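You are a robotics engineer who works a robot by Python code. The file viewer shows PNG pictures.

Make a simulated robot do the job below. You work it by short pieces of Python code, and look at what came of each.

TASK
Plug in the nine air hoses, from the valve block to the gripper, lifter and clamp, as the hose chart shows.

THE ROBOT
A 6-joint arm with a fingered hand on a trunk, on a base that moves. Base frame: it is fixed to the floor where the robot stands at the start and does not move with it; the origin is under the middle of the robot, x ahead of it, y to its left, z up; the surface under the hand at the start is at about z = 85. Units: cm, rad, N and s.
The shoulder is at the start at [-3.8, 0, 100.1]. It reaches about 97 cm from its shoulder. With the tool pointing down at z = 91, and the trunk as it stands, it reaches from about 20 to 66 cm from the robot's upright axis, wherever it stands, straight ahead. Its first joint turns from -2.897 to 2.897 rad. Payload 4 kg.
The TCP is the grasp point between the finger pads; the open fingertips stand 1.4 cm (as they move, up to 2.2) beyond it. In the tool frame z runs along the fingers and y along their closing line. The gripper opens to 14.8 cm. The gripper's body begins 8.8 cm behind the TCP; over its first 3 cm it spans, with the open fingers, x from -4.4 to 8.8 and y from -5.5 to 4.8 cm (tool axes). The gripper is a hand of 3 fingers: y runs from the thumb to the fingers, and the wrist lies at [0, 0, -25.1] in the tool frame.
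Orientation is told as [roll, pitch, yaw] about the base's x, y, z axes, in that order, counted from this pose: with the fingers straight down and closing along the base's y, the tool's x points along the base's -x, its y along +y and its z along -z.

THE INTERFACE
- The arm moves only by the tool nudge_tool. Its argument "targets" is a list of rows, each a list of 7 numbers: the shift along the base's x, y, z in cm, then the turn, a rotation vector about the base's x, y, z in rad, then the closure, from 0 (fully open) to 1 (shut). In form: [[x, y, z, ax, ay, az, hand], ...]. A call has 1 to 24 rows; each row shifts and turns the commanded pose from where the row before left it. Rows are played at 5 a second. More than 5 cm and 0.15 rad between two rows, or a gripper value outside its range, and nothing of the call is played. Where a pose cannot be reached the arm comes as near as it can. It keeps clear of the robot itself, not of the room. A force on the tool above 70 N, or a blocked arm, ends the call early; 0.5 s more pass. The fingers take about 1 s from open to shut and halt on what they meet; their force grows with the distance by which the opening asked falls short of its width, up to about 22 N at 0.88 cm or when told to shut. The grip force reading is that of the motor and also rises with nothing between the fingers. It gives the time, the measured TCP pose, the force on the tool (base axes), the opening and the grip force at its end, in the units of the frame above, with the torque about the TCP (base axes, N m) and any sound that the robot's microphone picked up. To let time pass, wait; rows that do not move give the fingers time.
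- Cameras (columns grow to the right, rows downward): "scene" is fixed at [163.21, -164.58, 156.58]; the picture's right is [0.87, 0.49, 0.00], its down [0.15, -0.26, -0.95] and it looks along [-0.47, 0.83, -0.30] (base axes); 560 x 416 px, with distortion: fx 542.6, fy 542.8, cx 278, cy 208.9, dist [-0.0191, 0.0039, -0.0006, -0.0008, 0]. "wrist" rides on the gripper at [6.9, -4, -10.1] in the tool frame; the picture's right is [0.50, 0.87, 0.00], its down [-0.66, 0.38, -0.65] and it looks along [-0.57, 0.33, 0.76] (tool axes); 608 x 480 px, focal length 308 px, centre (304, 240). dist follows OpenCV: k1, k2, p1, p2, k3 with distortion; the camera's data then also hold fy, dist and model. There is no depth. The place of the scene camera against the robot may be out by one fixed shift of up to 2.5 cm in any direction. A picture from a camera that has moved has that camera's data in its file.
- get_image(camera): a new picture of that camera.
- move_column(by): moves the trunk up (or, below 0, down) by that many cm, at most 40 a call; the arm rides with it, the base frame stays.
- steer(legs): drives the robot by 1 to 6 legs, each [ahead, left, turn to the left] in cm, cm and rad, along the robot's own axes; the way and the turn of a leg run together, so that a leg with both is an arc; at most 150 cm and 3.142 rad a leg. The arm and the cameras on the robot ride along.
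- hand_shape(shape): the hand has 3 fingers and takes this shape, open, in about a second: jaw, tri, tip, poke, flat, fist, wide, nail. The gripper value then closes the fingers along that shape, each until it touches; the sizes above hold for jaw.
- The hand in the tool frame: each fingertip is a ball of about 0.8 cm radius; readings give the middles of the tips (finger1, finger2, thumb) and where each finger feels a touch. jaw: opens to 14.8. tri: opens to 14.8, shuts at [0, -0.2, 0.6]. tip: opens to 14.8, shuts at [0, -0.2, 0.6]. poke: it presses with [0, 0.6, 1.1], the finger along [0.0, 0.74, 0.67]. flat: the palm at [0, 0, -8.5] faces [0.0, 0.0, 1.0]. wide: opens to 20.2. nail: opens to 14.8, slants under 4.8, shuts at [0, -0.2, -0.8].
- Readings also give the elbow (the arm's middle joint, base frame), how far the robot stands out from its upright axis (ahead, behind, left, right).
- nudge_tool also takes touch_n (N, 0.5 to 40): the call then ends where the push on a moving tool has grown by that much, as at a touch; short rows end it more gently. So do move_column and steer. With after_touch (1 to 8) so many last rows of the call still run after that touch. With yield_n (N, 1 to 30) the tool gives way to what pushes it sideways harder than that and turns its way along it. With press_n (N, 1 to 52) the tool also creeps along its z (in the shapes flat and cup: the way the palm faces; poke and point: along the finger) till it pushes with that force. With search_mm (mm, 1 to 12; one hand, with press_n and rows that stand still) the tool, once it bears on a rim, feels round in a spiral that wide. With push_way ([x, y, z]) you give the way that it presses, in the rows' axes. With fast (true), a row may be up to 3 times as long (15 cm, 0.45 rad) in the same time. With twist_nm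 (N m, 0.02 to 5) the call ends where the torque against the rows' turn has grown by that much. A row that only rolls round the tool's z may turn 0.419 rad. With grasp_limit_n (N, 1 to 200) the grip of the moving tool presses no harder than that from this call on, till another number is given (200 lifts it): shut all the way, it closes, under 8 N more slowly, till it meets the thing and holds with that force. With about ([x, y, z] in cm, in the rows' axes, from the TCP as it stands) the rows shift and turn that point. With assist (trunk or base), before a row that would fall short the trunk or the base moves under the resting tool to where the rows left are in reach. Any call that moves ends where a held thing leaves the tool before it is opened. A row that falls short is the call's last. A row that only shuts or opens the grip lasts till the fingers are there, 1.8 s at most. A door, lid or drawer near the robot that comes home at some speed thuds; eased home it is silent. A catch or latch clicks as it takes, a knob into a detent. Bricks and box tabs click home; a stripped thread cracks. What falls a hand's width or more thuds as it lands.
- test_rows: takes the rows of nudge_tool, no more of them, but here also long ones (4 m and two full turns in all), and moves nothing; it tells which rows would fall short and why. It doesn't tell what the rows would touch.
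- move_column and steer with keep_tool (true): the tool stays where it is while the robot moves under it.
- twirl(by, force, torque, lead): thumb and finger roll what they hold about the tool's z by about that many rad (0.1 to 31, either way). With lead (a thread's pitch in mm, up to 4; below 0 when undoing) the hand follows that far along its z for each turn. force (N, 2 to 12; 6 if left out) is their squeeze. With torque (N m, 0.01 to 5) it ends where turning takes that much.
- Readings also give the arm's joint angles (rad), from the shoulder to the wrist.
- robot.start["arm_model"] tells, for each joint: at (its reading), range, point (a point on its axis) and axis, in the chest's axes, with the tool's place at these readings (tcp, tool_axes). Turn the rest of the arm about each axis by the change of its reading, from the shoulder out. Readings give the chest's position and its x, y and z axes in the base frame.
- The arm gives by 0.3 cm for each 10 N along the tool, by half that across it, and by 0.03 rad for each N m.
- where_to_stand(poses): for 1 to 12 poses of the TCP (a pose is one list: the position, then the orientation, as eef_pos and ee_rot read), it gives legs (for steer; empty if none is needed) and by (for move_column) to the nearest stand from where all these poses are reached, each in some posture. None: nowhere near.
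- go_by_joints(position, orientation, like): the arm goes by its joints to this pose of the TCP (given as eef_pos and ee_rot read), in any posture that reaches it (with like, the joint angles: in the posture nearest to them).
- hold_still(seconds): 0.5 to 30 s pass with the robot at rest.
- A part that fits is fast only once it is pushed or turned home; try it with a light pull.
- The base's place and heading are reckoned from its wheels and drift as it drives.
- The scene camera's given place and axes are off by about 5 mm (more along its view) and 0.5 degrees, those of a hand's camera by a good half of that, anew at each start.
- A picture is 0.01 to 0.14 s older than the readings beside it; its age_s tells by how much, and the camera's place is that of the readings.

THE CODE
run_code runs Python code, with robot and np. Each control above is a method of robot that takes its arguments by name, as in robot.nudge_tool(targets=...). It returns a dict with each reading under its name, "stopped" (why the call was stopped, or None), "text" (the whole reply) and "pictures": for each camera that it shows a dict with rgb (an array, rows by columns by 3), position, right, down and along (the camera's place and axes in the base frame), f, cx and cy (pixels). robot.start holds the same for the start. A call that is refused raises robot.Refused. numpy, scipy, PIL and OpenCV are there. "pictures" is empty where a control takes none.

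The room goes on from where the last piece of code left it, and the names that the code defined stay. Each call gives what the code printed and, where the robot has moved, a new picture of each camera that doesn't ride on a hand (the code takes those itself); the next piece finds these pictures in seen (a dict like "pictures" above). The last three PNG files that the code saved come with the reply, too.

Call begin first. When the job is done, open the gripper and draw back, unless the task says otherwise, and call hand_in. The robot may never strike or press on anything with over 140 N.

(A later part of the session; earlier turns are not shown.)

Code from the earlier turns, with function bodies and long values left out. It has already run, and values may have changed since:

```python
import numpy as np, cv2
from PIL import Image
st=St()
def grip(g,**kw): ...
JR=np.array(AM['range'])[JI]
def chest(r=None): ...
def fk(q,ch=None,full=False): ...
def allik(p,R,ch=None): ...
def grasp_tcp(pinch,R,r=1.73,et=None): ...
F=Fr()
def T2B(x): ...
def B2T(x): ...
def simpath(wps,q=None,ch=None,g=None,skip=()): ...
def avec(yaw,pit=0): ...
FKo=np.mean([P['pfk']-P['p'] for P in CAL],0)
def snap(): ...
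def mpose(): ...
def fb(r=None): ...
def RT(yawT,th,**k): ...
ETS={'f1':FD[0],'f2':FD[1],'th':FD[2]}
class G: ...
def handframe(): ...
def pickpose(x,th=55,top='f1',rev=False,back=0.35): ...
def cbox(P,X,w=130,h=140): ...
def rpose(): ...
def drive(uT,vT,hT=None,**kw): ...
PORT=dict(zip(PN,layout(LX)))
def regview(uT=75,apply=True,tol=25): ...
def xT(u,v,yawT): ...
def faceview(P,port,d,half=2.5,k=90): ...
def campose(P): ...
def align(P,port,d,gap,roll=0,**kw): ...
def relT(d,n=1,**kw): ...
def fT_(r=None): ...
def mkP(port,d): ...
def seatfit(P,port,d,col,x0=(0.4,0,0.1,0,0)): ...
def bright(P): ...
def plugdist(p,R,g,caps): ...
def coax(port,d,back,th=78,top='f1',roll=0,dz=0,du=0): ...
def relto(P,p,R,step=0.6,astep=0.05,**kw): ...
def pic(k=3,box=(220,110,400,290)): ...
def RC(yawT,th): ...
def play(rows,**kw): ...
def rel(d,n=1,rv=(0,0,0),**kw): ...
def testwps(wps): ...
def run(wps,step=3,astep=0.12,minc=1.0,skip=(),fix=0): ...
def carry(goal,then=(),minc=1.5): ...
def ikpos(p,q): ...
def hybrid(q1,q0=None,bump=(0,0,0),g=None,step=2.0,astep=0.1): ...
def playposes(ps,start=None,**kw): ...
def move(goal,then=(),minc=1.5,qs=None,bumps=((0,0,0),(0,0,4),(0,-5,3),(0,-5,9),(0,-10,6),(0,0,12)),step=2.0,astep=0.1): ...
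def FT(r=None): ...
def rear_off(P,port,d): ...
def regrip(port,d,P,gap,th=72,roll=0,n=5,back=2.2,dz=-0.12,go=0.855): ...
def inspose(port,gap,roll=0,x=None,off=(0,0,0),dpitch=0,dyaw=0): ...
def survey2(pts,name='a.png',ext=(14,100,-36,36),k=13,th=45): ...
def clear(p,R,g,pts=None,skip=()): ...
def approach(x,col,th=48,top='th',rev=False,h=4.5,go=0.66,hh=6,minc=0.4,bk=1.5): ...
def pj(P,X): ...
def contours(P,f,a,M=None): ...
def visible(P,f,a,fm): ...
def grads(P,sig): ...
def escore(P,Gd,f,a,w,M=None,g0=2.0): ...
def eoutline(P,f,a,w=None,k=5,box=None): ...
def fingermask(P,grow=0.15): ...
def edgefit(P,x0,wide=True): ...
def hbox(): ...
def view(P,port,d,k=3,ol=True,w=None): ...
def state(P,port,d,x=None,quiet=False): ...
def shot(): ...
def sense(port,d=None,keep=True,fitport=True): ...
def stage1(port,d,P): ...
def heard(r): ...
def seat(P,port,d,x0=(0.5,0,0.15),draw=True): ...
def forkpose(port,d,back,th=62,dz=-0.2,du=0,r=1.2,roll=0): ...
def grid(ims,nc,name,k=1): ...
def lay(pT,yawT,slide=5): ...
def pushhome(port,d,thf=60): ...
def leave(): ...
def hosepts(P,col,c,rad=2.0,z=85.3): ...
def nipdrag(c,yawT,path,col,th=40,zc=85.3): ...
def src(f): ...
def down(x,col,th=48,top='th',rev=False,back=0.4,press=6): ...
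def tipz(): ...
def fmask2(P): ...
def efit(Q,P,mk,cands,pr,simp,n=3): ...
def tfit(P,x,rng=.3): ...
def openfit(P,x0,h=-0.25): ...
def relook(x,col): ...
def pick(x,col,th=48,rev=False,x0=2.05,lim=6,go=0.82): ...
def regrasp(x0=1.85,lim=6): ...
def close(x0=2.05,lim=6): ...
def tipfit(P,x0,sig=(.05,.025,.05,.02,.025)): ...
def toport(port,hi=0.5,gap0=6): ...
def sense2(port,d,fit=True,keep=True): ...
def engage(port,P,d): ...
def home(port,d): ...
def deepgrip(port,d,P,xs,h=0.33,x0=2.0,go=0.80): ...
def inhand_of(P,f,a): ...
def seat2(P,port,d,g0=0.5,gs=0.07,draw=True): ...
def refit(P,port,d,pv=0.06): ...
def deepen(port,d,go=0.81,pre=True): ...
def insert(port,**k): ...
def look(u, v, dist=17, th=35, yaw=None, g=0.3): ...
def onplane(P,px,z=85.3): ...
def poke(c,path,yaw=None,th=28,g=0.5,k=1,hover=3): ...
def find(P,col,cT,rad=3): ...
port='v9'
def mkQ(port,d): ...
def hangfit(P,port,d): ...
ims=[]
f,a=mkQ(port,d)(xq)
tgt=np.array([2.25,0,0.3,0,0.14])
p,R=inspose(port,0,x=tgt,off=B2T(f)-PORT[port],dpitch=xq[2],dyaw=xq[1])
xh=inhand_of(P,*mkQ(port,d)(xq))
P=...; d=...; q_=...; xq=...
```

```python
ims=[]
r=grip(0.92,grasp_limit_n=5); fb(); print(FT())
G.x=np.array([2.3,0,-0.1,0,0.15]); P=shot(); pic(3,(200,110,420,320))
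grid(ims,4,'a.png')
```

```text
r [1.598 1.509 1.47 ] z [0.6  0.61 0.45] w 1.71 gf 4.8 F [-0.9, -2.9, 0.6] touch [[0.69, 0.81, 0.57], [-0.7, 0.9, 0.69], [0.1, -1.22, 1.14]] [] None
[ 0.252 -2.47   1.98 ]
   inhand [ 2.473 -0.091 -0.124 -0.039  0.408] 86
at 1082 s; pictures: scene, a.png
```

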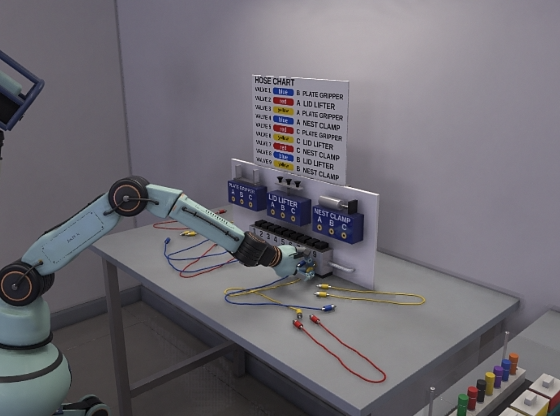

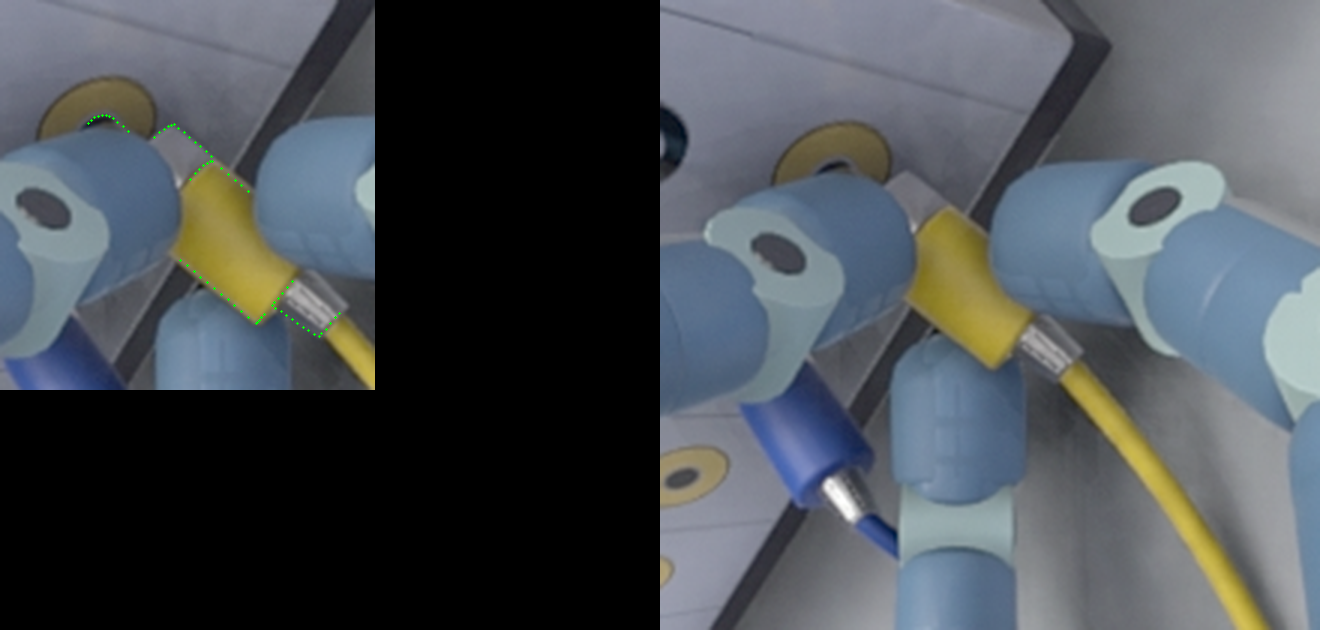

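```python
ims=[]
relT([0.2,-1.5,0.3],4); fb()
R=RT(85,44,top='th'); p=grasp_tcp(T2B([101.5,-2.5,85.85]),R,1.5,ETS['th'])
run([(p+[0,0,1.6],R)],step=1,astep=0.05,minc=0.2); fb(); shot()
r=rel([0,0,-2.0],7,touch_n=2); print((mpose()[0]-p).round(2)); fb(); shot()
grid(ims,4,'a.png')
```

```text
r [1.512 1.402 1.47 ] z [0.57 0.57 0.45] w 1.53 gf 5.0 F [0.4, 0.1, 0.3] touch [[0.87, 0.72, 0.78], [-0.69, 0.67, 0.63], [0.2, -1.54, 1.26]] [] None
r [1.512 1.402 1.47 ] z [0.57 0.57 0.45] w 1.53 gf 5.4 F [0.1, 0.1, -0.7] touch [[0.73, 0.7, 0.68], [-0.71, 0.77, 0.7], [0.16, -1.47, 1.29]] [] None
   inhand [ 2.527 -0.042 -0.191  0.005  0.305] 102
[ 0.03 -0.02 -0.05]
r [1.44 1.45 1.6 ] z [0.57 0.59 0.58] w 1.52 gf 5.1 F [0.7, 0.0, 0.2] touch [[0.74, 0.56, 0.73], [-0.69, 0.68, 0.7], [0.09, -1.48, 1.27]] [] stopped in row 7: the force on the tool changed by as much as was asked; the commanded pose now lies on the row's line, as far along as the tool got
   inhand [ 2.592 -0.013 -0.178  0.003  0.292] 85
at 1087 s; pictures: scene, a.png
```

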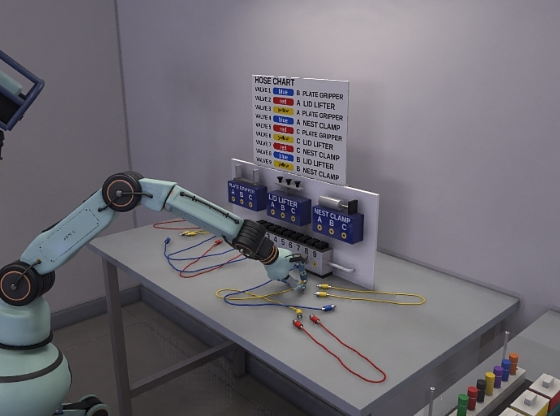

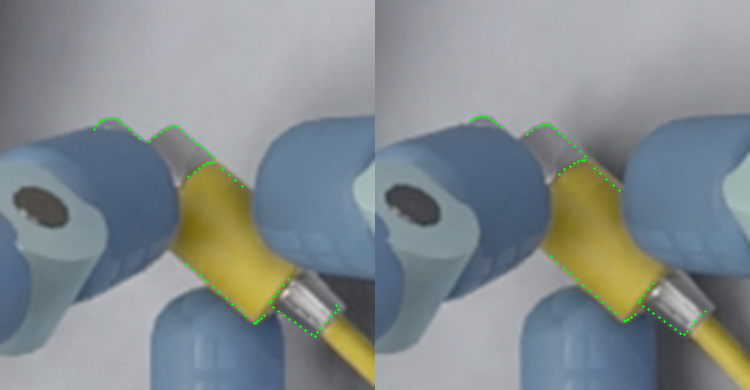

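```python
def engage(port,P,d):
    align(P,port,d,2.0); P,d,fT,aT=sense2(port,d,keep=False)
    for off in ((0,0),(0,-.2),(0,.2),(.2,0),(-.2,0)):
        align(P,port,d,1.35); P,d,fT,aT=sense2(port,d,False)
        tip=fT+aT*0.75; c=-np.array([tip[0]-off[0],0,tip[2]-off[1]])
        if np.linalg.norm(c)>0.05: relT(c*0.8,1)
        r=relT([0,-fT[1]-0.4,0],8,touch_n=2.5); rel([0,0,0],2); P,d,fT,aT=sense2(port,d,False,False)
        for i in range(3):
            if -FT()[1]>2.2 or -fT[1]<0.6: break
            relT([0,0.15,0],1); rel([0,0,0],2); P,d,fT,aT=sense2(port,d,False,False)
        ims.append(view(P,port,d,w=np.zeros(999)))
        if -fT[1]<0.76: return P,d
        print('   not in; again'); relT([0,-0.9,0],3); P,d,fT,aT=sense2(port,d,True,False)
    raise AssertionError('no engagement')
def prepush(port,d,Fm=6.0,lim=9):
    st.g=1.0; log=[]; relT([0,0.12,0],1,grasp_limit_n=lim); rel([0,0,0],2); log.append(FT().round(1).tolist())
    for i in range(5):
        if -FT()[1]>Fm or st.r['finger_force']<3: break
        f=FT(); c=np.clip(f*0.025,-.06,.06)*(np.abs(f)>1.2); c[1]=0.14
        r=relT(c,1); r=rel([0,0,0],2); log.append(FT().round(1).tolist())
    print('   prepush',log); P=snap(); G.x,G.s,w=tipfit(P,G.x,(.2,.04,.15,.04,.08)); state(P,port,d); ims.append(view(P,port,d,w=w))
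    return -FT()[1]
def deepen(port,d,go=0.815,pre=True):
    if pre:
        Fp=prepush(port,d); assert Fp>3.5,'stem not seated'
        st.g=go; rel([0,0,0],2); relT([0,-(2.4-G.x[0])-0.025*Fp-0.05,0],2); rel([0,0,0],1)
    for it in range(3):
        P=snap(); d=refit(P,port,d); G.d=d; xs,q_=seat2(P,port,d,draw=it!=1); assert q_>0.75 and 0.2<xs[0]<0.9,'plug not seen in the port'
        f,a=mkP(port,d)(xs); tgt=np.array([2.3,0,0.3,np.clip(xs[1],-.2,.2)*.5,xs[2]*.6]); xh=inhand_of(P,f,a)
        if it and np.all(np.abs(xh-tgt)[:3]<[.14,.15,.12]): break
        p,R=inspose(port,0,x=tgt,off=B2T(f)-PORT[port],dpitch=xs[2],dyaw=xs[1])
        if it==0: relto(P,p,R,step=0.3,astep=0.04)
        else:
            c=campose(P)[1]@handframe()[1]@((xh-tgt)[:3]); rel(c*0.85,2)
        rel([0,0,0],1)
    r=grip(0.93,grasp_limit_n=4); r=grip(1.0,grasp_limit_n=9); G.x=np.array([2.25,0,0.42,0,xs[2]*.3]); fb()
    P=snap(); G.x,G.s,w=edgefit(P,G.x); d=refit(P,port,d); fT,aT=state(P,port,d); ims.append(view(P,port,d,w=w))
    assert G.x[2]>0.15 and G.x[0]>1.9 and -fT[1]<0.85,'poor regrasp'
    p,R=inspose(port,min(0.5,-fT[1]),off=d+[(fT+aT*.5)[0],0,(fT+aT*.5)[2]]*np.array([.5,0,.5])); relto(P,p,R,step=0.15,astep=0.04)
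    P,d,fT,aT=sense2(port,d,keep=False)
    return d
ims=[]
st.g=0.8; rel([0,0,0],3); rel([0,0,3.5],3); grip(0.66)
try:
    x=find(snap(),'y',(101.5,-1.8)); x,e=approach(x,'y',hh=1); pick(x,'y')
finally: grid(ims,4,'a.png')
```

```text
T [101.86  -1.76] yawT 91.5 e 1.422
move [0.85 0.56 1.26 1.11 0.85 1.68] (3.24, 'tip0', 'table') (0, 0, 0) cost 0.6 up -0.67
T [101.72  -1.75] yawT 89.8 e 0.01
T [101.77  -1.75] yawT 91.4 e 1.407
  hover fit [ 0.12 -0.04 -0.  ] 1.48
  touch at [-0.06 -0.02  0.12] None
  open fit [ 1.86  0.05 -0.26 -0.   -0.01] 1.38
  closed 2.13 4.2 [-0.1 -0.1  0.9] [ 0.17 -0.06 -0.21]
r [1.521 1.427 1.391] z [0.41 0.43 0.28] w 2.16 gf 5.3 F [0.2, -0.1, -0.9] touch [[0.82, 0.61, 0.53], [-0.75, 0.7, 0.48], None] [] None
   inhand [ 2.141 -0.044  0.006  0.011  0.021] 120
at 1114 s; pictures: scene, a.png
```

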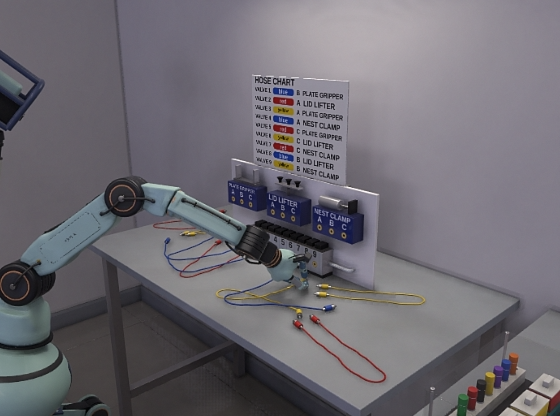

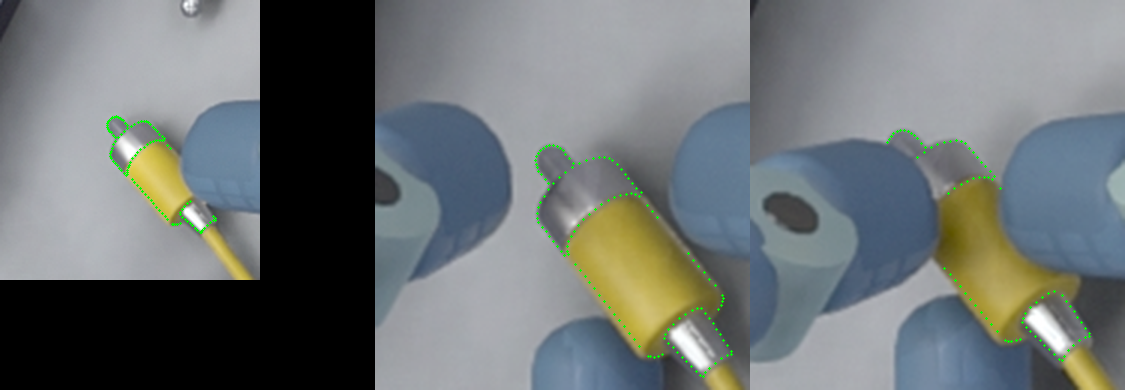

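```python
ims=[]; rel([0,0,2.5],2)
try: d=insert('v9')
finally: grid(ims,4,'a.png',0.8)
```

```text
move [0.77 0.55 1.29 1.07 0.75 1.76] (3.54, 'tip0', 'table') (0, 0, 0) cost 0.5 up -0.67
r [1.521 1.427 1.391] z [0.41 0.43 0.28] w 2.16 gf 4.7 F [-0.7, 0.2, 0.1] touch [[0.78, 0.61, 0.47], [-0.71, 0.75, 0.48], None] [] None
   inhand [ 2.163 -0.024 -0.013  0.025  0.042] 97
   port v9 d [0.17  0.073 0.088] R 0.95 {'v7': 18, 'v9': 32} rms 0.013
   gap 2.53 tip 0.14 -0.02 rear 0.07 0.03 yaw -1.3 pitch -0.8 | d [0.17 0.07 0.09] x [ 2.16 -0.03 -0.02  0.01  0.03] s 101 F [ 0.3 -0.6  0.2]
   gap 1.99 tip 0.04 -0.02 rear 0.02 -0.02 yaw -0.4 pitch 0.0 | d [0.14 0.13 0.09] x [ 2.15 -0.03 -0.01  0.01  0.04] s 100 F [ 0.4  0.2 -0.3]
   gap 1.33 tip -0.04 0.02 rear -0.03 0.00 yaw 0.2 pitch 0.4 | d [0.14 0.07 0.08] x [ 2.15 -0.03 -0.01  0.01  0.04] s 100 F [-0.1  0.5 -0.3]
   gap 0.69 tip -0.09 0.06 rear -0.08 0.04 yaw 0.1 pitch 0.3 | d [0.13 0.11 0.16] x [ 2.15 -0.03 -0.01  0.01  0.04] s 100 F [-0.1 -1.1 -0.3]
   gap 0.60 tip -0.08 0.07 rear -0.07 0.04 yaw 0.2 pitch 0.4 | d [0.17 0.07 0.06] x [ 2.15 -0.03 -0.01  0.01  0.04] s 100 F [-0.2 -2.9 -0.2]
   prepush [[-0.2, -4.5, -0.0], [-0.1, -5.9, 0.4], [-0.3, -6.1, 0.3]]
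   gap 0.46 tip 0.03 0.28 rear 0.10 0.18 yaw 1.3 pitch 2.0 | d [0.17 0.07 0.06] x [ 2.03 -0.01  0.05  0.03  0.06] s 70 F [-0.3 -6.1  0.3]
   seat v9: gap 0.59 yaw 2.2 pitch -2.4 off -0.03 0.01 score 113/100 inhand [ 2.25 -0.13  0.08  0.04 -0.01]
   seat v9: gap 0.57 yaw 1.7 pitch -2.5 off -0.02 -0.01 score 110/94 inhand [ 2.34 -0.01  0.31  0.01 -0.03]
r [1.306 1.511 1.23 ] z [0.51 0.45 0.42] w 1.51 gf 9.0 F [0.3, 1.1, 0.4] touch [[0.73, 0.55, 0.45], [-0.83, 0.52, 0.56], [-0.13, -0.8, 0.76]] [] None
   gap 0.61 tip -0.25 -0.14 rear 0.03 0.14 yaw 5.1 pitch -5.0 | d [0.18 0.06 0.13] x [ 2.27  0.04  0.31  0.07 -0.07] s 74 F [ 0.2  0.8 -0.3]
   gap 0.55 tip -0.12 -0.07 rear -0.11 -0.04 yaw 0.1 pitch -0.5 | d [0.14 0.05 0.18] x [ 2.3   0.03  0.29  0.07 -0.08] s 72 F [ 0.9 -1.1  1.3]
   push [[2, -4, 1], [0, -8, 1], [0, -11, 1], [0, -14, 2], [0, -15, 1], [-1, -15, 0], ['heard: snap']] [0.1  0.68 0.24] None
   pull [-2.4, -0.8, 2.6]
   seat v9: gap 0.16 yaw 3.0 pitch -3.5 off -0.03 0.04 score 98/85
['v1', 'v2', 'v4', 'v8', 'v9']
at 1160 s; pictures: scene, a.png
```

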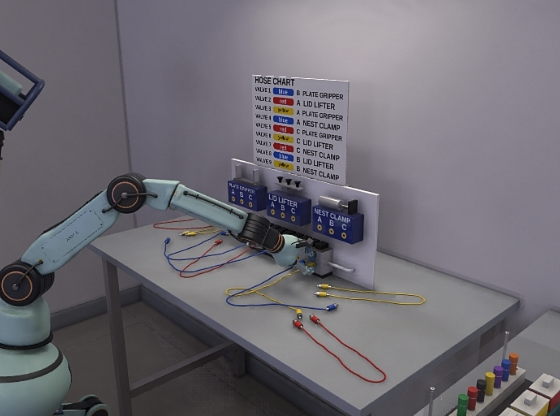

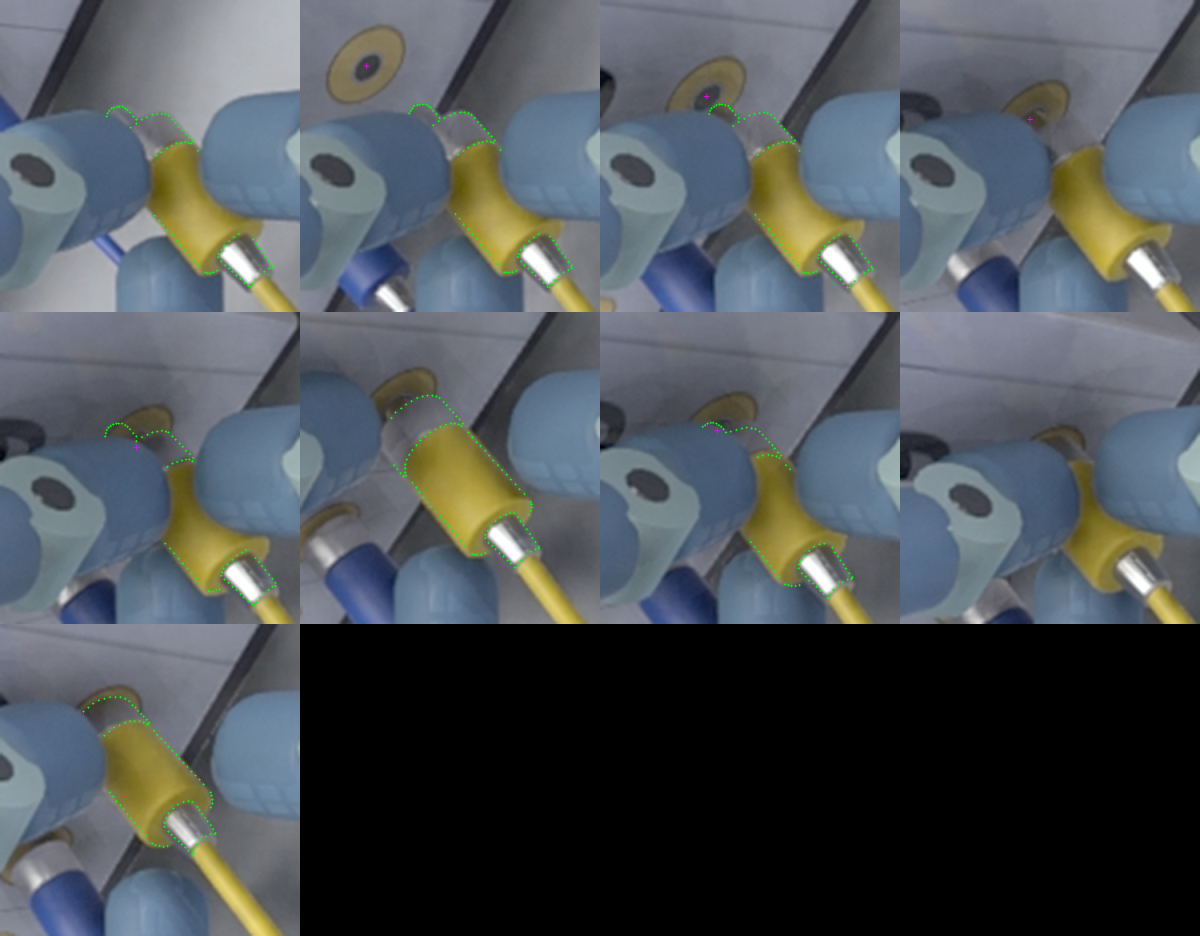

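```python
leave(); relT([0,-5,6],3)
move((T2B([75,-12,110]),RC(72,45)),step=3,astep=0.13,minc=2)
drive(100,-62,90)
P=regview(92)
Ps=survey2([(100,-13,107),(122,-12,106),(128,4,106)],ext=(70,160,-36,36),k=13)
```

```text
move [ 0.36 -0.23  1.78  0.16  0.61  1.99] (11.53, 'tip2', 'clamp') (0, 0, 0) cost 2.8 up -0.65
robot at T [ 99.327 -61.833] 90.3 [53.2, 31.7, 35.5, 26.0] None
register n 11 shift at panel [-0.935  0.072  0.   ] dz 0.024 dyaw 0.3 rms 0.08
move [-0.01 -0.33  1.95 -0.01  0.51  2.1 ] (14.58, 'tip0', 'ctop') (0, 0, 0) cost 3.6 up -0.71
move [ 0.47 -0.16  1.82  0.22  0.5   1.94] (12.08, 'tip2', 'clamp') (0, 0, 0) cost 1.2 up -0.71
move [0.44 0.31 1.16 0.14 0.69 2.03] (4.34, 'tip2', 'panel') (0, 0, 0) cost 1.5 up -0.71
b T [117.46  -6.16] yawT 72.3 e 0.081
r T [119.32 -13.99] yawT 168.1 e 0.006
r T [118.21 -18.95] yawT 168.6 e 0.056
y T [113.82 -14.58] yawT -31.0 e 0.037
y T [110.59  -1.86] yawT -144.7 e 0.013
y T [107.51   2.47] yawT -143.5 e 0.009
at 1183 s; pictures: scene, a.png
```

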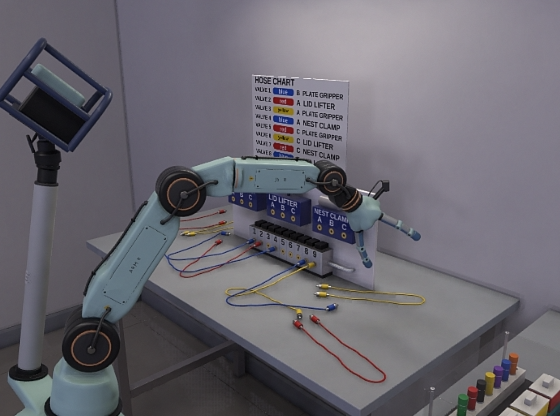

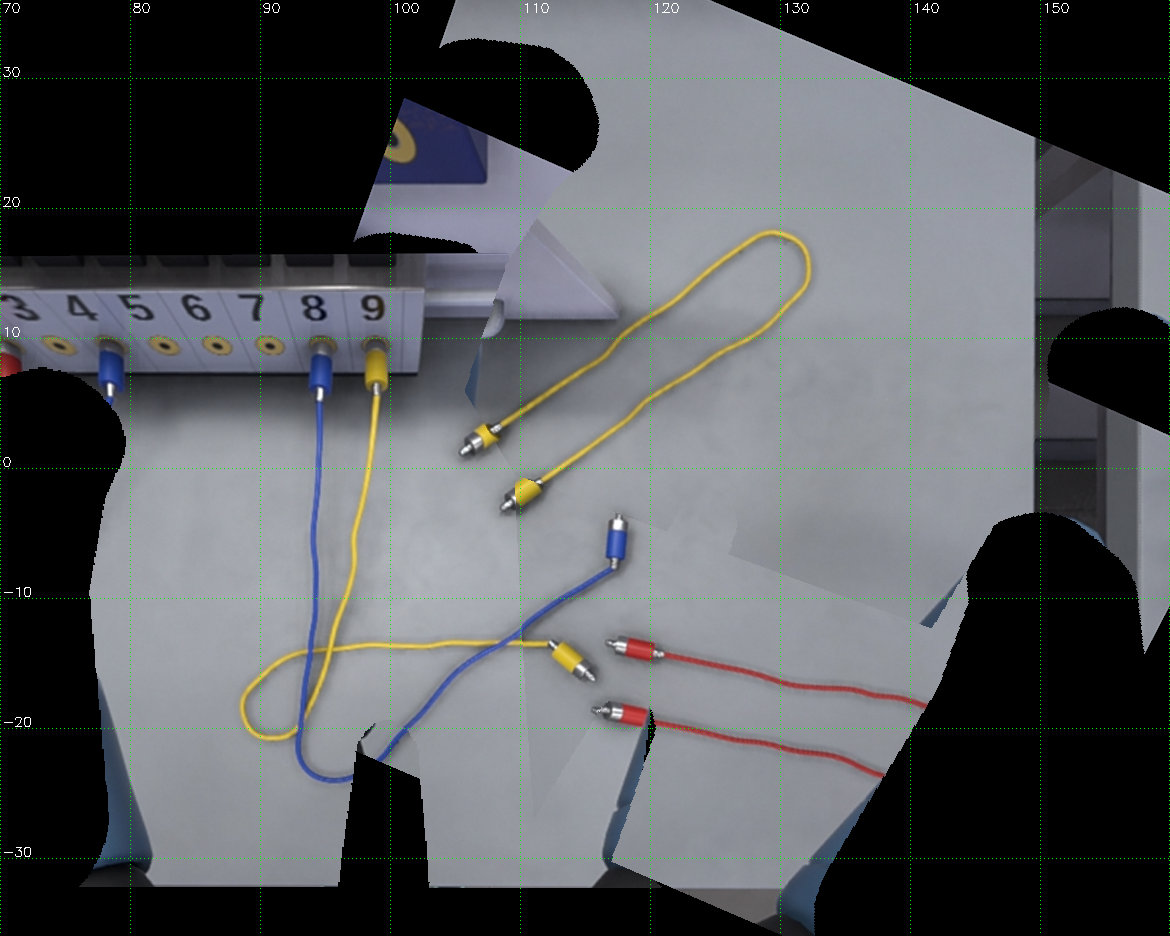

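```python
print(JR.round(2), FKo, st.r['trunk travel left (down, up)'])
def scan(goal,us,vs=(-62,),dzs=(0,12,22),g=0.82):
    cp,cR=chest(); p0=B2T(rpose()[0])
    for u in us:
      for v in vs:
        for dz in dzs:
            ch=(cp+F.R@np.array([u-p0[0],v-p0[1],dz]),cR); o=[]
            for q in allik(goal[0]+FKo,goal[1],ch):
                p,R,pts,_=fk(q,ch,True); cl=clear(p,R,g,pts,('table',)); o.append((q.round(2).tolist(),round(float(min((q-JR[:,0]).min(),(JR[:,1]-q).min())),2),cl))
            print(u,v,dz,o)
print('r3'); scan(pickpose(xT(119.3,-14,168),48,'th'),(100,115),dzs=(0,12))
print('y3'); scan(pickpose(xT(110.6,-1.9,215.3),48,'th'),(100,115),dzs=(0,12,22))
print('v7'); G.x=np.array([2.1,0,0,0,0]); scan(inspose('v7',0),(75,90,100,115),dzs=(0,12))
```

```text
[[-2.86  2.86]
 [-0.5   2.06]
 [ 0.03  2.57]
 [-2.86  2.86]
 [-2.01  2.01]
 [-3.    3.  ]] [0.041 0.019 0.144] [-8.3, 23.4]
r3
100 -62 0 [([0.71, 0.58, 1.34, -2.3, -1.59, -2.32], 0.41, (17.38, 'cam', 'clamp')), ([0.71, 0.58, 1.34, 0.84, 1.59, 0.82], 0.41, (17.38, 'cam', 'clamp'))]
100 -62 12 [([0.68, 0.75, 1.39, -2.28, -1.43, -2.47], 0.53, (17.38, 'cam', 'clamp')), ([0.68, 0.75, 1.39, 0.86, 1.43, 0.67], 0.58, (17.38, 'cam', 'clamp'))]
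115 -62 0 [([0.48, 0.36, 1.7, -2.21, -1.34, -2.3], 0.65, (17.38, 'cam', 'clamp')), ([0.48, 0.36, 1.7, 0.93, 1.34, 0.85], 0.66, (17.38, 'cam', 'clamp'))]
115 -62 12 [([0.45, 0.56, 1.75, -2.13, -1.19, -2.5], 0.5, (17.38, 'cam', 'clamp')), ([0.45, 0.56, 1.75, 1.01, 1.19, 0.64], 0.82, (17.38, 'cam', 'clamp'))]
y3
100 -62 0 []
100 -62 12 []
100 -62 22 []
115 -62 0 []
115 -62 12 []
115 -62 22 []
v7
75 -62 0 [([0.34, 0.33, 1.62, -2.03, -0.34, -1.27], 0.83, (-0.79, 'tip2', 'valve')), ([0.34, 0.33, 1.62, 1.11, 0.34, 1.88], 0.83, (-0.79, 'tip2', 'valve'))]
75 -62 12 [([0.33, 0.52, 1.69, -1.23, -0.31, -2.1], 0.87, (-0.79, 'tip2', 'valve')), ([0.33, 0.52, 1.69, 1.92, 0.31, 1.04], 0.87, (-0.79, 'tip2', 'valve'))]
90 -62 0 [([0.03, 0.26, 1.73, -2.8, -0.1, -0.36], 0.06, (-0.8, 'tip2', 'valve')), ([0.03, 0.26, 1.73, 0.34, 0.1, 2.78], 0.22, (-0.79, 'tip2', 'valve'))]
90 -62 12 [([0.03, 0.45, 1.8, -0.18, -0.18, -2.98], 0.02, (-0.79, 'tip2', 'valve'))]
100 -62 0 [([-0.18, 0.27, 1.7, 2.18, -0.19, 1.04], 0.68, (-0.79, 'tip2', 'valve')), ([-0.18, 0.27, 1.7, -0.96, 0.19, -2.1], 0.77, (-0.79, 'tip2', 'valve'))]
100 -62 12 [([-0.17, 0.47, 1.77, -2.4, 0.21, -0.65], 0.47, (-0.79, 'tip2', 'valve')), ([-0.17, 0.47, 1.77, 0.74, -0.21, 2.49], 0.51, (-0.79, 'tip2', 'valve'))]
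115 -62 0 [([-0.47, 0.4, 1.52, 2.02, -0.45, 1.31], 0.84, (-0.79, 'tip2', 'valve')), ([-0.47, 0.4, 1.52, -1.12, 0.45, -1.83], 0.9, (-0.79, 'tip2', 'valve'))]
115 -62 12 [([-0.45, 0.57, 1.59, 1.46, -0.39, 1.92], 0.97, (-0.79, 'tip2', 'valve')), ([-0.45, 0.57, 1.59, -1.68, 0.39, -1.23], 0.97, (-0.79, 'tip2', 'valve'))]
at 1183 s; pictures: none, as the robot has not moved
```

```python
move((T2B([105,-12,110]),RC(85,45)),step=3,astep=0.13,minc=2)
drive(113,-62,90); P=regview(95)
ims=[]
try: x,e=approach(xT(119.3,-14,168),'r'); pick(x,'r')
finally: grid(ims,4,'a.png')
```

```text
move [ 0.13 -0.31  1.84  0.09  0.6   2.01] (2.75, 'tip2', 'clamp') (0, 0, 0) cost 1.7 up -0.71
robot at T [113.257 -62.163] 90.0 [55.2, 31.7, 35.6, 26.0] None
register n 12 shift at panel [-0.281 -0.153  0.   ] dz 0.049 dyaw 0.39 rms 0.19
move [0.64 0.35 1.48 0.86 1.61 0.93] (8.03, 'tip0', 'table') (0, 0, 0) cost 5.9 up -0.67
T [119.2  -14.08] yawT 168.4 e 0.009
T [119.21 -14.04] yawT 168.6 e 1.455
  hover fit [-0.11 -0.03 -0.01] 1.42
  touch at [ 0.02 -0.    0.14] [[1.56, 1.41, 1.51], [-2.12, 1.73, 1.16], None]
  open fit [ 1.81 -0.09 -0.25 -0.01  0.  ] 1.37
  closed 1.7 4.2 [ 0.4 -0.1  1.6] [-0.08  0.16 -0.2 ]
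r [1.376 1.509 1.05 ] z [0.51 0.52 0.49] w 1.52 gf 4.9 F [0.9, 0.3, 0.1] touch [[0.73, 0.5, 0.59], [-0.87, 0.49, 0.5], [-0.03, -0.58, 0.87]] [] None
   inhand [ 1.932 -0.01   0.11   0.012  0.011] 101
at 1219 s; pictures: scene, a.png
```

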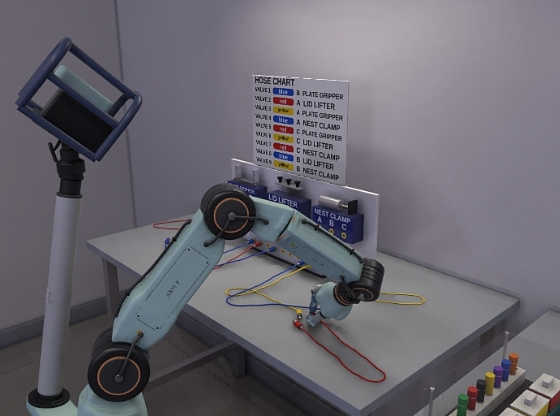

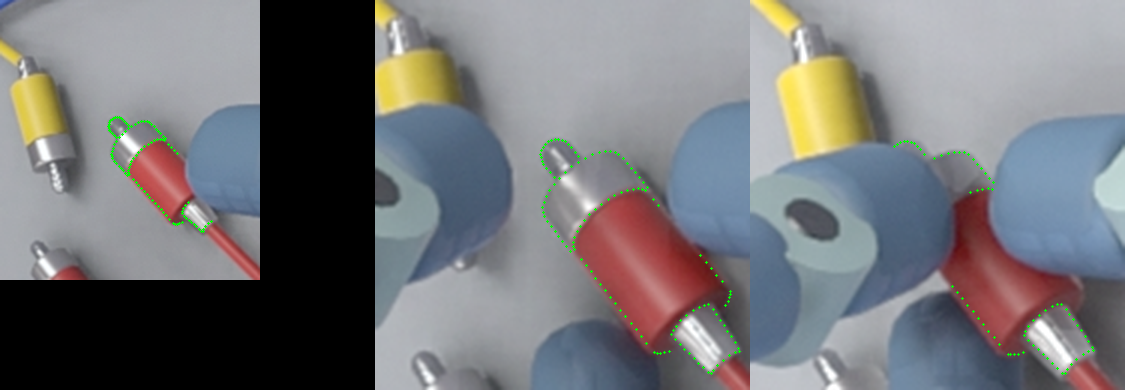

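```python
ims=[]; rel([0,0,7],4)
try: d=insert('v7',hi=2.5)
finally: grid(ims,4,'a.png',0.8)
```

```text
move [-0.5   0.23  1.72  1.97 -0.47  1.4 ] (4.89, 'tip0', 'v8') (0, 0, 0) cost 4.8 up -0.62
r [1.376 1.509 1.05 ] z [0.51 0.52 0.49] w 1.52 gf 5.4 F [-0.4, -0.6, -0.2] touch [[0.69, 0.66, 0.65], [-0.86, 0.59, 0.62], None] [] None
   inhand [1.932 0.011 0.124 0.014 0.048] 81
   port v7 d [-0.027  0.127  0.067] R 0.95 {'v7': 31} rms 0.005
   gap 2.58 tip 0.16 -0.02 rear 0.25 -0.12 yaw 1.8 pitch 2.0 | d [-0.03  0.13  0.07] x [1.95 0.01 0.08 0.04 0.08] s 71 F [-0.1 -0.8  0.8]
   gap 1.98 tip 0.03 0.18 rear 0.04 0.12 yaw 0.2 pitch 1.1 | d [0.03 0.15 0.12] x [1.96 0.01 0.09 0.05 0.09] s 69 F [0.3 0.4 0.1]
   gap 1.39 tip -0.04 -0.03 rear -0.03 -0.02 yaw 0.1 pitch -0.2 | d [0.04 0.11 0.12] x [1.96 0.01 0.09 0.05 0.09] s 69 F [ 0.2 -0.  -0.4]
   gap 0.90 tip -0.05 -0.04 rear -0.07 -0.03 yaw -0.3 pitch -0.2 | d [0.09 0.08 0.1 ] x [1.96 0.01 0.09 0.05 0.09] s 69 F [ 0.1 -1.8 -0.1]
   gap 0.85 tip -0.06 -0.02 rear -0.08 -0.01 yaw -0.3 pitch -0.3 | d [0.1  0.08 0.11] x [1.96 0.01 0.09 0.05 0.09] s 69 F [-0.1 -3.2  0.1]
   not in; again
   gap 1.73 tip -0.09 0.07 rear -0.07 0.00 yaw 0.5 pitch 1.2 | d [0.01 0.08 0.12] x [1.98 0.   0.08 0.06 0.12] s 66 F [ 0.1  0.5 -0.5]
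   gap 1.27 tip -0.00 -0.09 rear 0.02 -0.08 yaw 0.3 pitch -0.2 | d [-0.    0.03  0.13] x [1.98 0.   0.08 0.06 0.12] s 66 F [-0.4  0.1 -0.4]
   gap 0.90 tip 0.05 -0.14 rear 0.06 -0.13 yaw 0.2 pitch -0.2 | d [-0.03  0.12  0.11] x [1.98 0.   0.08 0.06 0.12] s 66 F [ 0.3 -0.9 -0.2]
   gap 0.86 tip 0.05 -0.13 rear 0.06 -0.11 yaw 0.2 pitch -0.2 | d [-0.02  0.13  0.11] x [1.98 0.   0.08 0.06 0.12] s 66 F [ 0.1 -2.5  0.1]
   not in; again
   gap 1.65 tip 0.09 -0.13 rear 0.12 -0.16 yaw 0.5 pitch 0.5 | d [0.03 0.14 0.13] x [ 1.98 -0.01  0.06  0.07  0.13] s 66 F [-0.1 -0.1  0.2]
   gap 1.27 tip 0.01 -0.03 rear 0.01 -0.04 yaw 0.0 pitch 0.2 | d [0.09 0.11 0.12] x [ 1.98 -0.01  0.06  0.07  0.13] s 66 F [ 0.8 -0.1 -0.6]
   gap 0.76 tip -0.03 0.25 rear -0.03 0.24 yaw 0.0 pitch 0.1 | d [0.03 0.12 0.17] x [ 1.98 -0.01  0.06  0.07  0.13] s 66 F [-0.1 -0.6  0.3]
   gap 0.71 tip -0.05 0.19 rear -0.05 0.19 yaw 0.0 pitch 0.1 | d [0.04 0.12 0.14] x [ 1.98 -0.01  0.06  0.07  0.13] s 66 F [-0.4 -2.5  0.8]
   prepush [[-0.3, -3.9, 0.9], [-0.4, -4.9, 1.0], [-0.4, -6.2, 1.6]]
   gap 0.58 tip -0.05 0.20 rear 0.02 0.05 yaw 1.4 pitch 2.7 | d [0.04 0.12 0.14] x [ 1.86 -0.01 -0.    0.09  0.18] s 57 F [-0.4 -6.2  1.6]
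   seat v7: gap 0.56 yaw -0.8 pitch 6.6 off 0.02 -0.01 score 106/99 inhand [ 2.63 -0.05 -0.43  0.05  0.24]
   seat v7: gap 0.55 yaw 2.2 pitch 6.3 off -0.03 -0.01 score 123/101 inhand [ 2.33 -0.08  0.08  0.05  0.07]
   seat v7: gap 0.56 yaw 2.3 pitch 5.9 off -0.03 -0.02 score 119/95 inhand [ 2.29 -0.01  0.36  0.05  0.06]
r [1.565 1.378 1.531] z [0.46 0.46 0.44] w 1.72 gf 9.0 F [0.4, 0.0, 1.3] touch [[0.7, 0.81, 0.31], [-0.63, 0.44, 0.45], [0.08, -1.12, 0.77]] [] None
   gap 0.56 tip -0.08 -0.09 rear 0.12 -0.32 yaw 3.5 pitch 4.1 | d [0.12 0.07 0.14] x [ 2.06 -0.04  0.43  0.07  0.02] s 82 F [-1.  -0.3  2.3]
   gap 0.60 tip 0.03 0.01 rear 0.05 0.01 yaw 0.3 pitch 0.0 | d [-0.02  0.16  0.07] x [ 2.04 -0.05  0.4   0.08  0.02] s 77 F [-0.7 -1.2  2.5]
   push [[0, -3, 4], [0, -7, 3], [1, -11, 2], [0, -14, 1], [-1, -14, 0], [1, -17, 0], ['heard: snap']] [-0.01  0.69  0.15] None
   pull [-3.0, -0.9, 1.8, 4.1]
   seat v7: gap 0.22 yaw 1.9 pitch -2.8 off -0.02 -0.00 score 90/81
['v1', 'v2', 'v4', 'v7', 'v8', 'v9']
at 1285 s; pictures: scene, a.png
```

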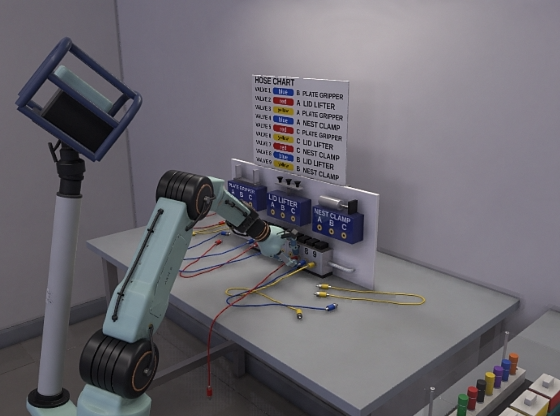

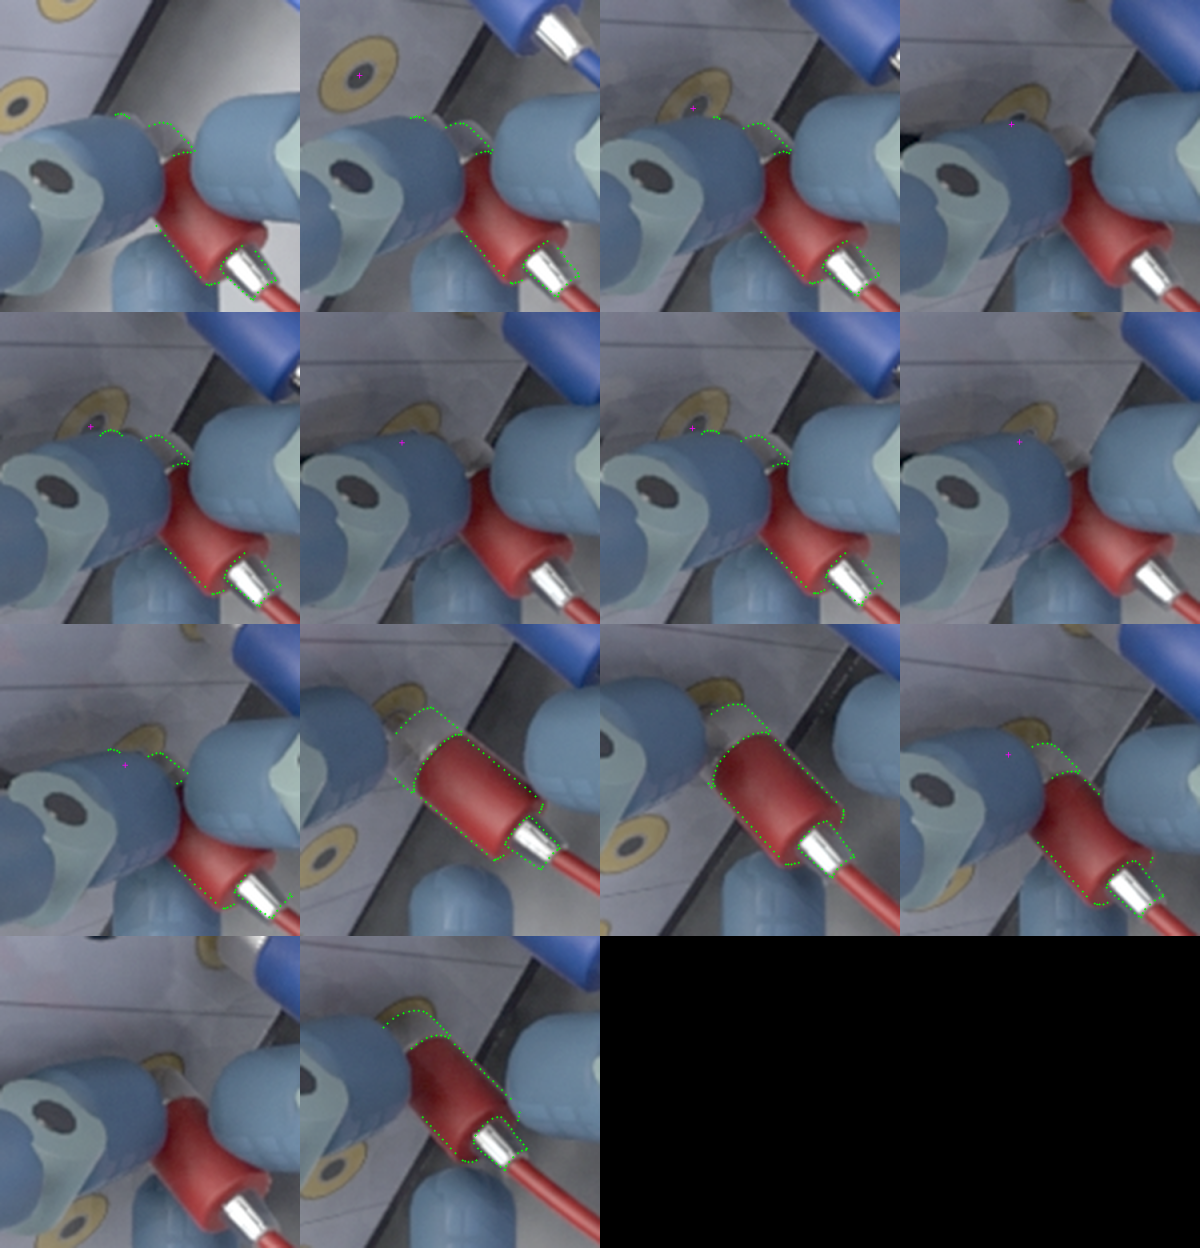

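```python
leave(); relT([0,-5,8],3)
move((T2B([100,-12,112]),RC(104,45)),step=3,astep=0.13,minc=2)
drive(113,-66); drive(79,-66,90); drive(79,-62); P=regview(90)
Ps=survey2([(80,-13,107),(102,-12,107),(122,-6,106)],ext=(60,145,-40,24),k=14)
```

```text
move [-0.33 -0.26  1.74 -0.16  0.66  2.21] (11.03, 'tip2', 'lift') (0, 0, 0) cost 5.6 up -0.4
robot at T [113.012 -65.762] 89.5 [53.0, 31.7, 35.7, 26.0] None
robot at T [ 79.192 -66.255] 89.5 [53.0, 31.7, 35.6, 26.0] None
robot at T [ 78.979 -61.922] 89.8 [53.1, 31.7, 35.6, 26.0] None
register n 10 shift at panel [-0.316 -0.189  0.   ] dz 0.035 dyaw 0.32 rms 0.12
move [ 0.02 -0.34  1.96  0.    0.51  2.09] (14.64, 'tip0', 'ltop') (0, 0, 0) cost 3.6 up -0.71
move [ 0.49 -0.16  1.79  0.22  0.53  1.94] (11.79, 'tip2', 'clamp') (0, 0, 0) cost 1.3 up -0.71
move [0.71 0.29 1.24 0.23 0.66 1.98] (6.08, 'tip2', 'clamp') (0, 0, 0) cost 1.5 up -0.71
b T [117.35  -6.05] yawT 74.4 e 0.084
y T [110.57  -1.78] yawT -144.3 e 0.014
y T [107.5    2.43] yawT -144.4 e 0.012
y T [113.9  -14.44] yawT -32.4 e 0.046
at 1312 s; pictures: scene, a.png
```

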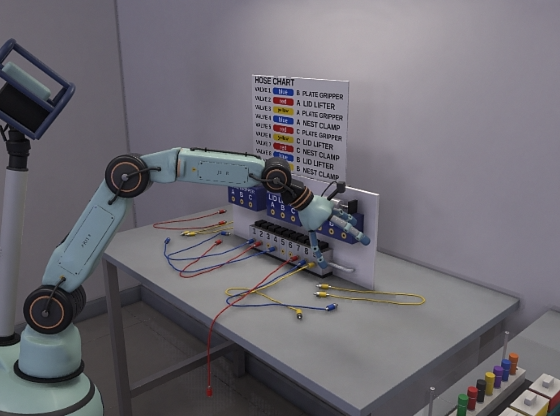

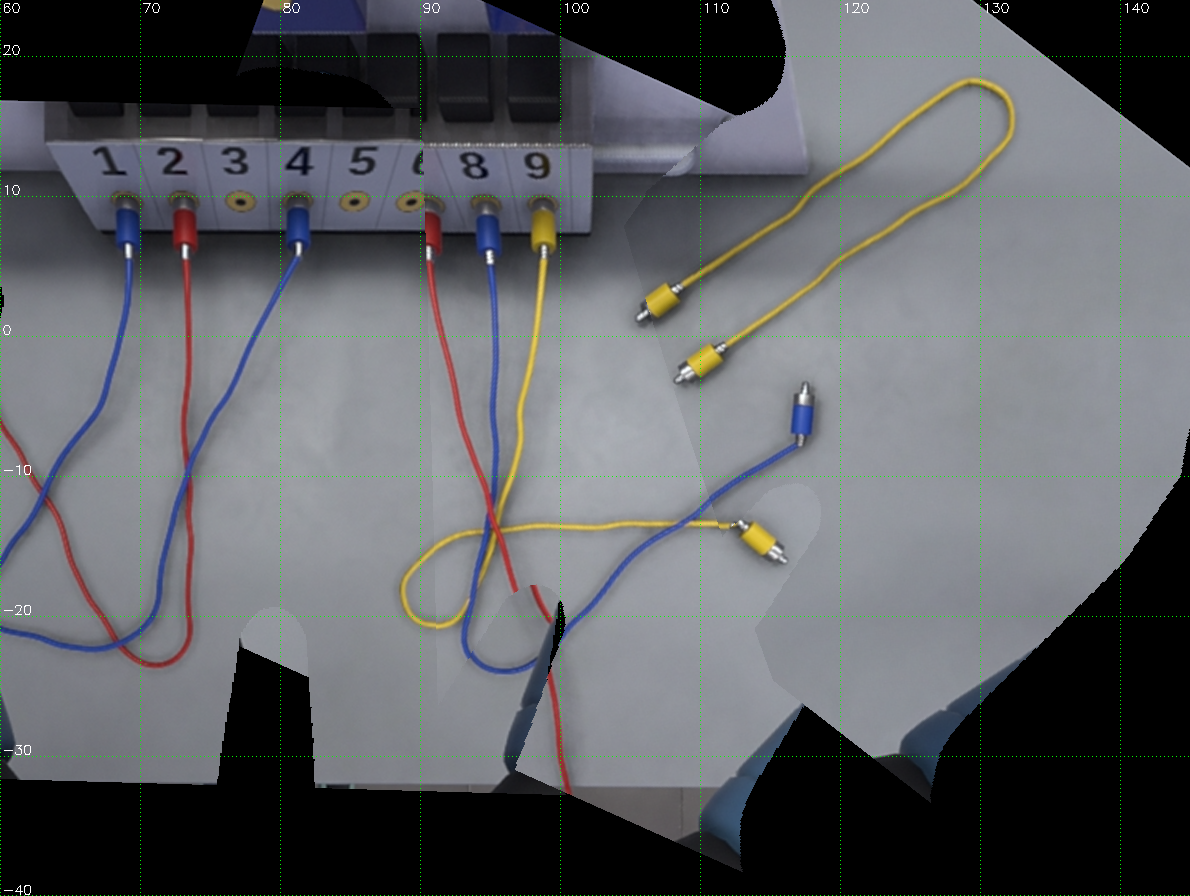

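```python
ims=[]
try: x,e=approach(xT(110.57,-1.78,-144.3),'y',th=40,rev=True); pick(x,'y',th=40,rev=True,x0=1.85)
finally: grid(ims,4,'a.png')
```

```text
move [ 0.31  0.22  1.53  2.58 -0.67  1.01] (8.43, 'tip2', 'clamp') (0, 0, 0) cost 5.5 up -0.49
T [110.53  -1.74] yawT -145.4 e 0.006
T [110.51  -1.74] yawT -141.5 e 0.86
  hover fit [ 0.01 -0.01  0.06] 0.93
  touch at [0.   0.07 0.17] [None, [-1.49, 1.33, 1.57], None]
  open fit [ 1.82  0.21 -0.19  0.01 -0.01] 0.89
  closed 1.93 3.9 [0.2 0.4 3.1] [-0.11 -0.16 -0.18]
r [1.467 1.465 1.11 ] z [0.54 0.55 0.49] w 1.4 gf 5.2 F [-0.3, -0.2, -1.2] touch [[0.76, 0.58, 0.63], [-0.66, 0.64, 0.56], [0.07, -0.7, 0.84]] [] None
   inhand [ 1.304  0.048  0.004 -0.087 -0.155] 101
at 1334 s; pictures: scene, a.png
```

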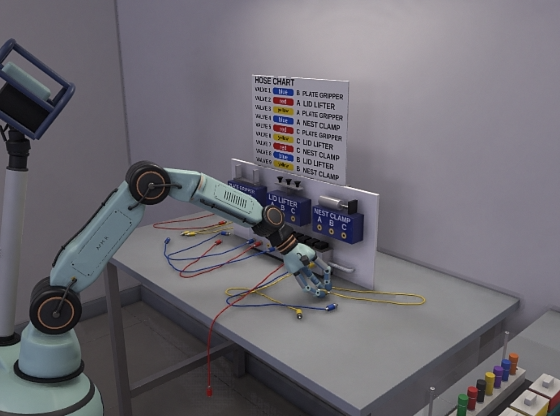

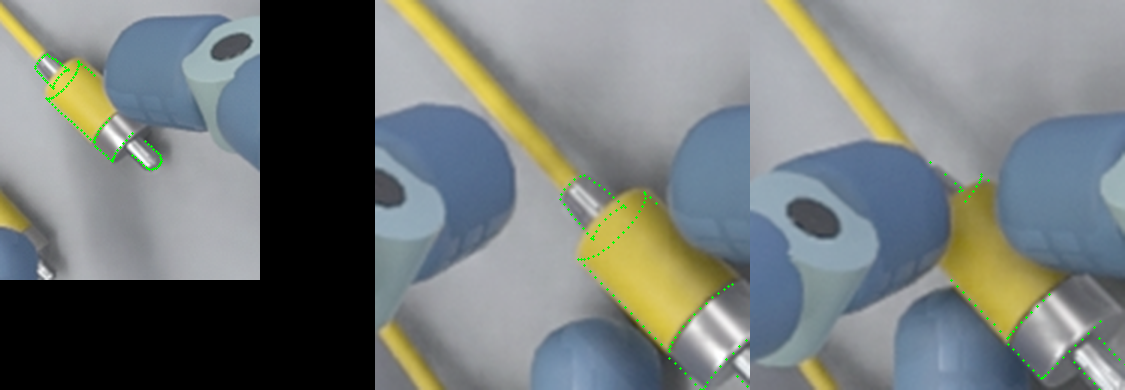

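```python
for c in ((109,-6.5),(107,-7.5)):
  for h in (145,152,160):
    R=RT(h+180,40,top='th'); p=grasp_tcp(T2B([c[0],c[1],85.85]),R,1.5,ETS['th'])
    print(c,h,simpath([(p+[0,0,1.2],R)],skip=('table',)))
    scan(pickpose(xT(c[0],c[1],h),48,'th'),(79,),dzs=(0,))
```

```text
(109, -6.5) 145 {'q': array([ 0.26,  0.85,  0.64,  2.54, -1.69,  1.92]), 'maxstep': 0.08, 'margin': 0.32, 'err': 0.0, 'min5': 0.59, 'cl': (-1.07, 'wrist', 'clamp')}
79 -62 0 [([0.79, 0.76, 1.01, -2.16, -1.5, -1.99], 0.51, (9.03, 'cam', 'clamp')), ([0.79, 0.76, 1.01, 0.98, 1.5, 1.15], 0.51, (9.03, 'cam', 'clamp'))]
(109, -6.5) 152 {'q': array([ 0.25,  0.75,  0.83,  2.52, -1.54,  1.89]), 'maxstep': 0.08, 'margin': 0.34, 'err': 0.0, 'min5': 0.59, 'cl': (0.61, 'wrist', 'lift')}
79 -62 0 [([0.79, 0.85, 0.84, -2.2, -1.62, -2.0], 0.38, (7.92, 'cam', 'clamp')), ([0.79, 0.85, 0.84, 0.94, 1.62, 1.14], 0.38, (7.92, 'cam', 'clamp'))]
(109, -6.5) 160 {'q': array([ 0.24,  0.66,  1.  ,  2.49, -1.39,  1.84]), 'maxstep': 0.08, 'margin': 0.37, 'err': 0.0, 'min5': 0.59, 'cl': (2.19, 'wrist', 'lift')}
79 -62 0 [([0.77, 0.99, 0.55, -2.22, -1.8, -1.97], 0.21, (6.65, 'cam', 'clamp')), ([0.77, 0.99, 0.55, 0.92, 1.8, 1.17], 0.21, (6.65, 'cam', 'clamp'))]
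(107, -7.5) 145 {'q': array([ 0.23,  0.77,  0.79,  2.55, -1.64,  1.99]), 'maxstep': 0.08, 'margin': 0.31, 'err': 0.0, 'min5': 0.59, 'cl': (-0.4, 'wrist', 'lift')}
79 -62 0 [([0.78, 0.69, 1.15, -2.15, -1.45, -2.04], 0.55, (9.3, 'cam', 'clamp')), ([0.78, 0.69, 1.15, 0.99, 1.45, 1.1], 0.55, (9.3, 'cam', 'clamp'))]
(107, -7.5) 152 {'q': array([ 0.22,  0.69,  0.95,  2.52, -1.51,  1.94]), 'maxstep': 0.08, 'margin': 0.34, 'err': 0.0, 'min5': 0.59, 'cl': (0.97, 'wrist', 'lift')}
79 -62 0 [([0.77, 0.77, 1.0, -2.2, -1.57, -2.06], 0.44, (8.19, 'cam', 'clamp')), ([0.77, 0.77, 1.0, 0.94, 1.57, 1.08], 0.44, (8.2, 'cam', 'clamp'))]
(107, -7.5) 160 {'q': array([ 0.21,  0.61,  1.1 ,  2.48, -1.37,  1.89]), 'maxstep': 0.09, 'margin': 0.38, 'err': 0.0, 'min5': 0.59, 'cl': (2.95, 'wrist', 'lift')}
79 -62 0 [([0.76, 0.87, 0.8, -2.24, -1.71, -2.06], 0.3, (6.99, 'cam', 'clamp')), ([0.76, 0.87, 0.8, 0.9, 1.71, 1.08], 0.3, (6.98, 'cam', 'clamp'))]
at 1334 s; pictures: none, as the robot has not moved
```

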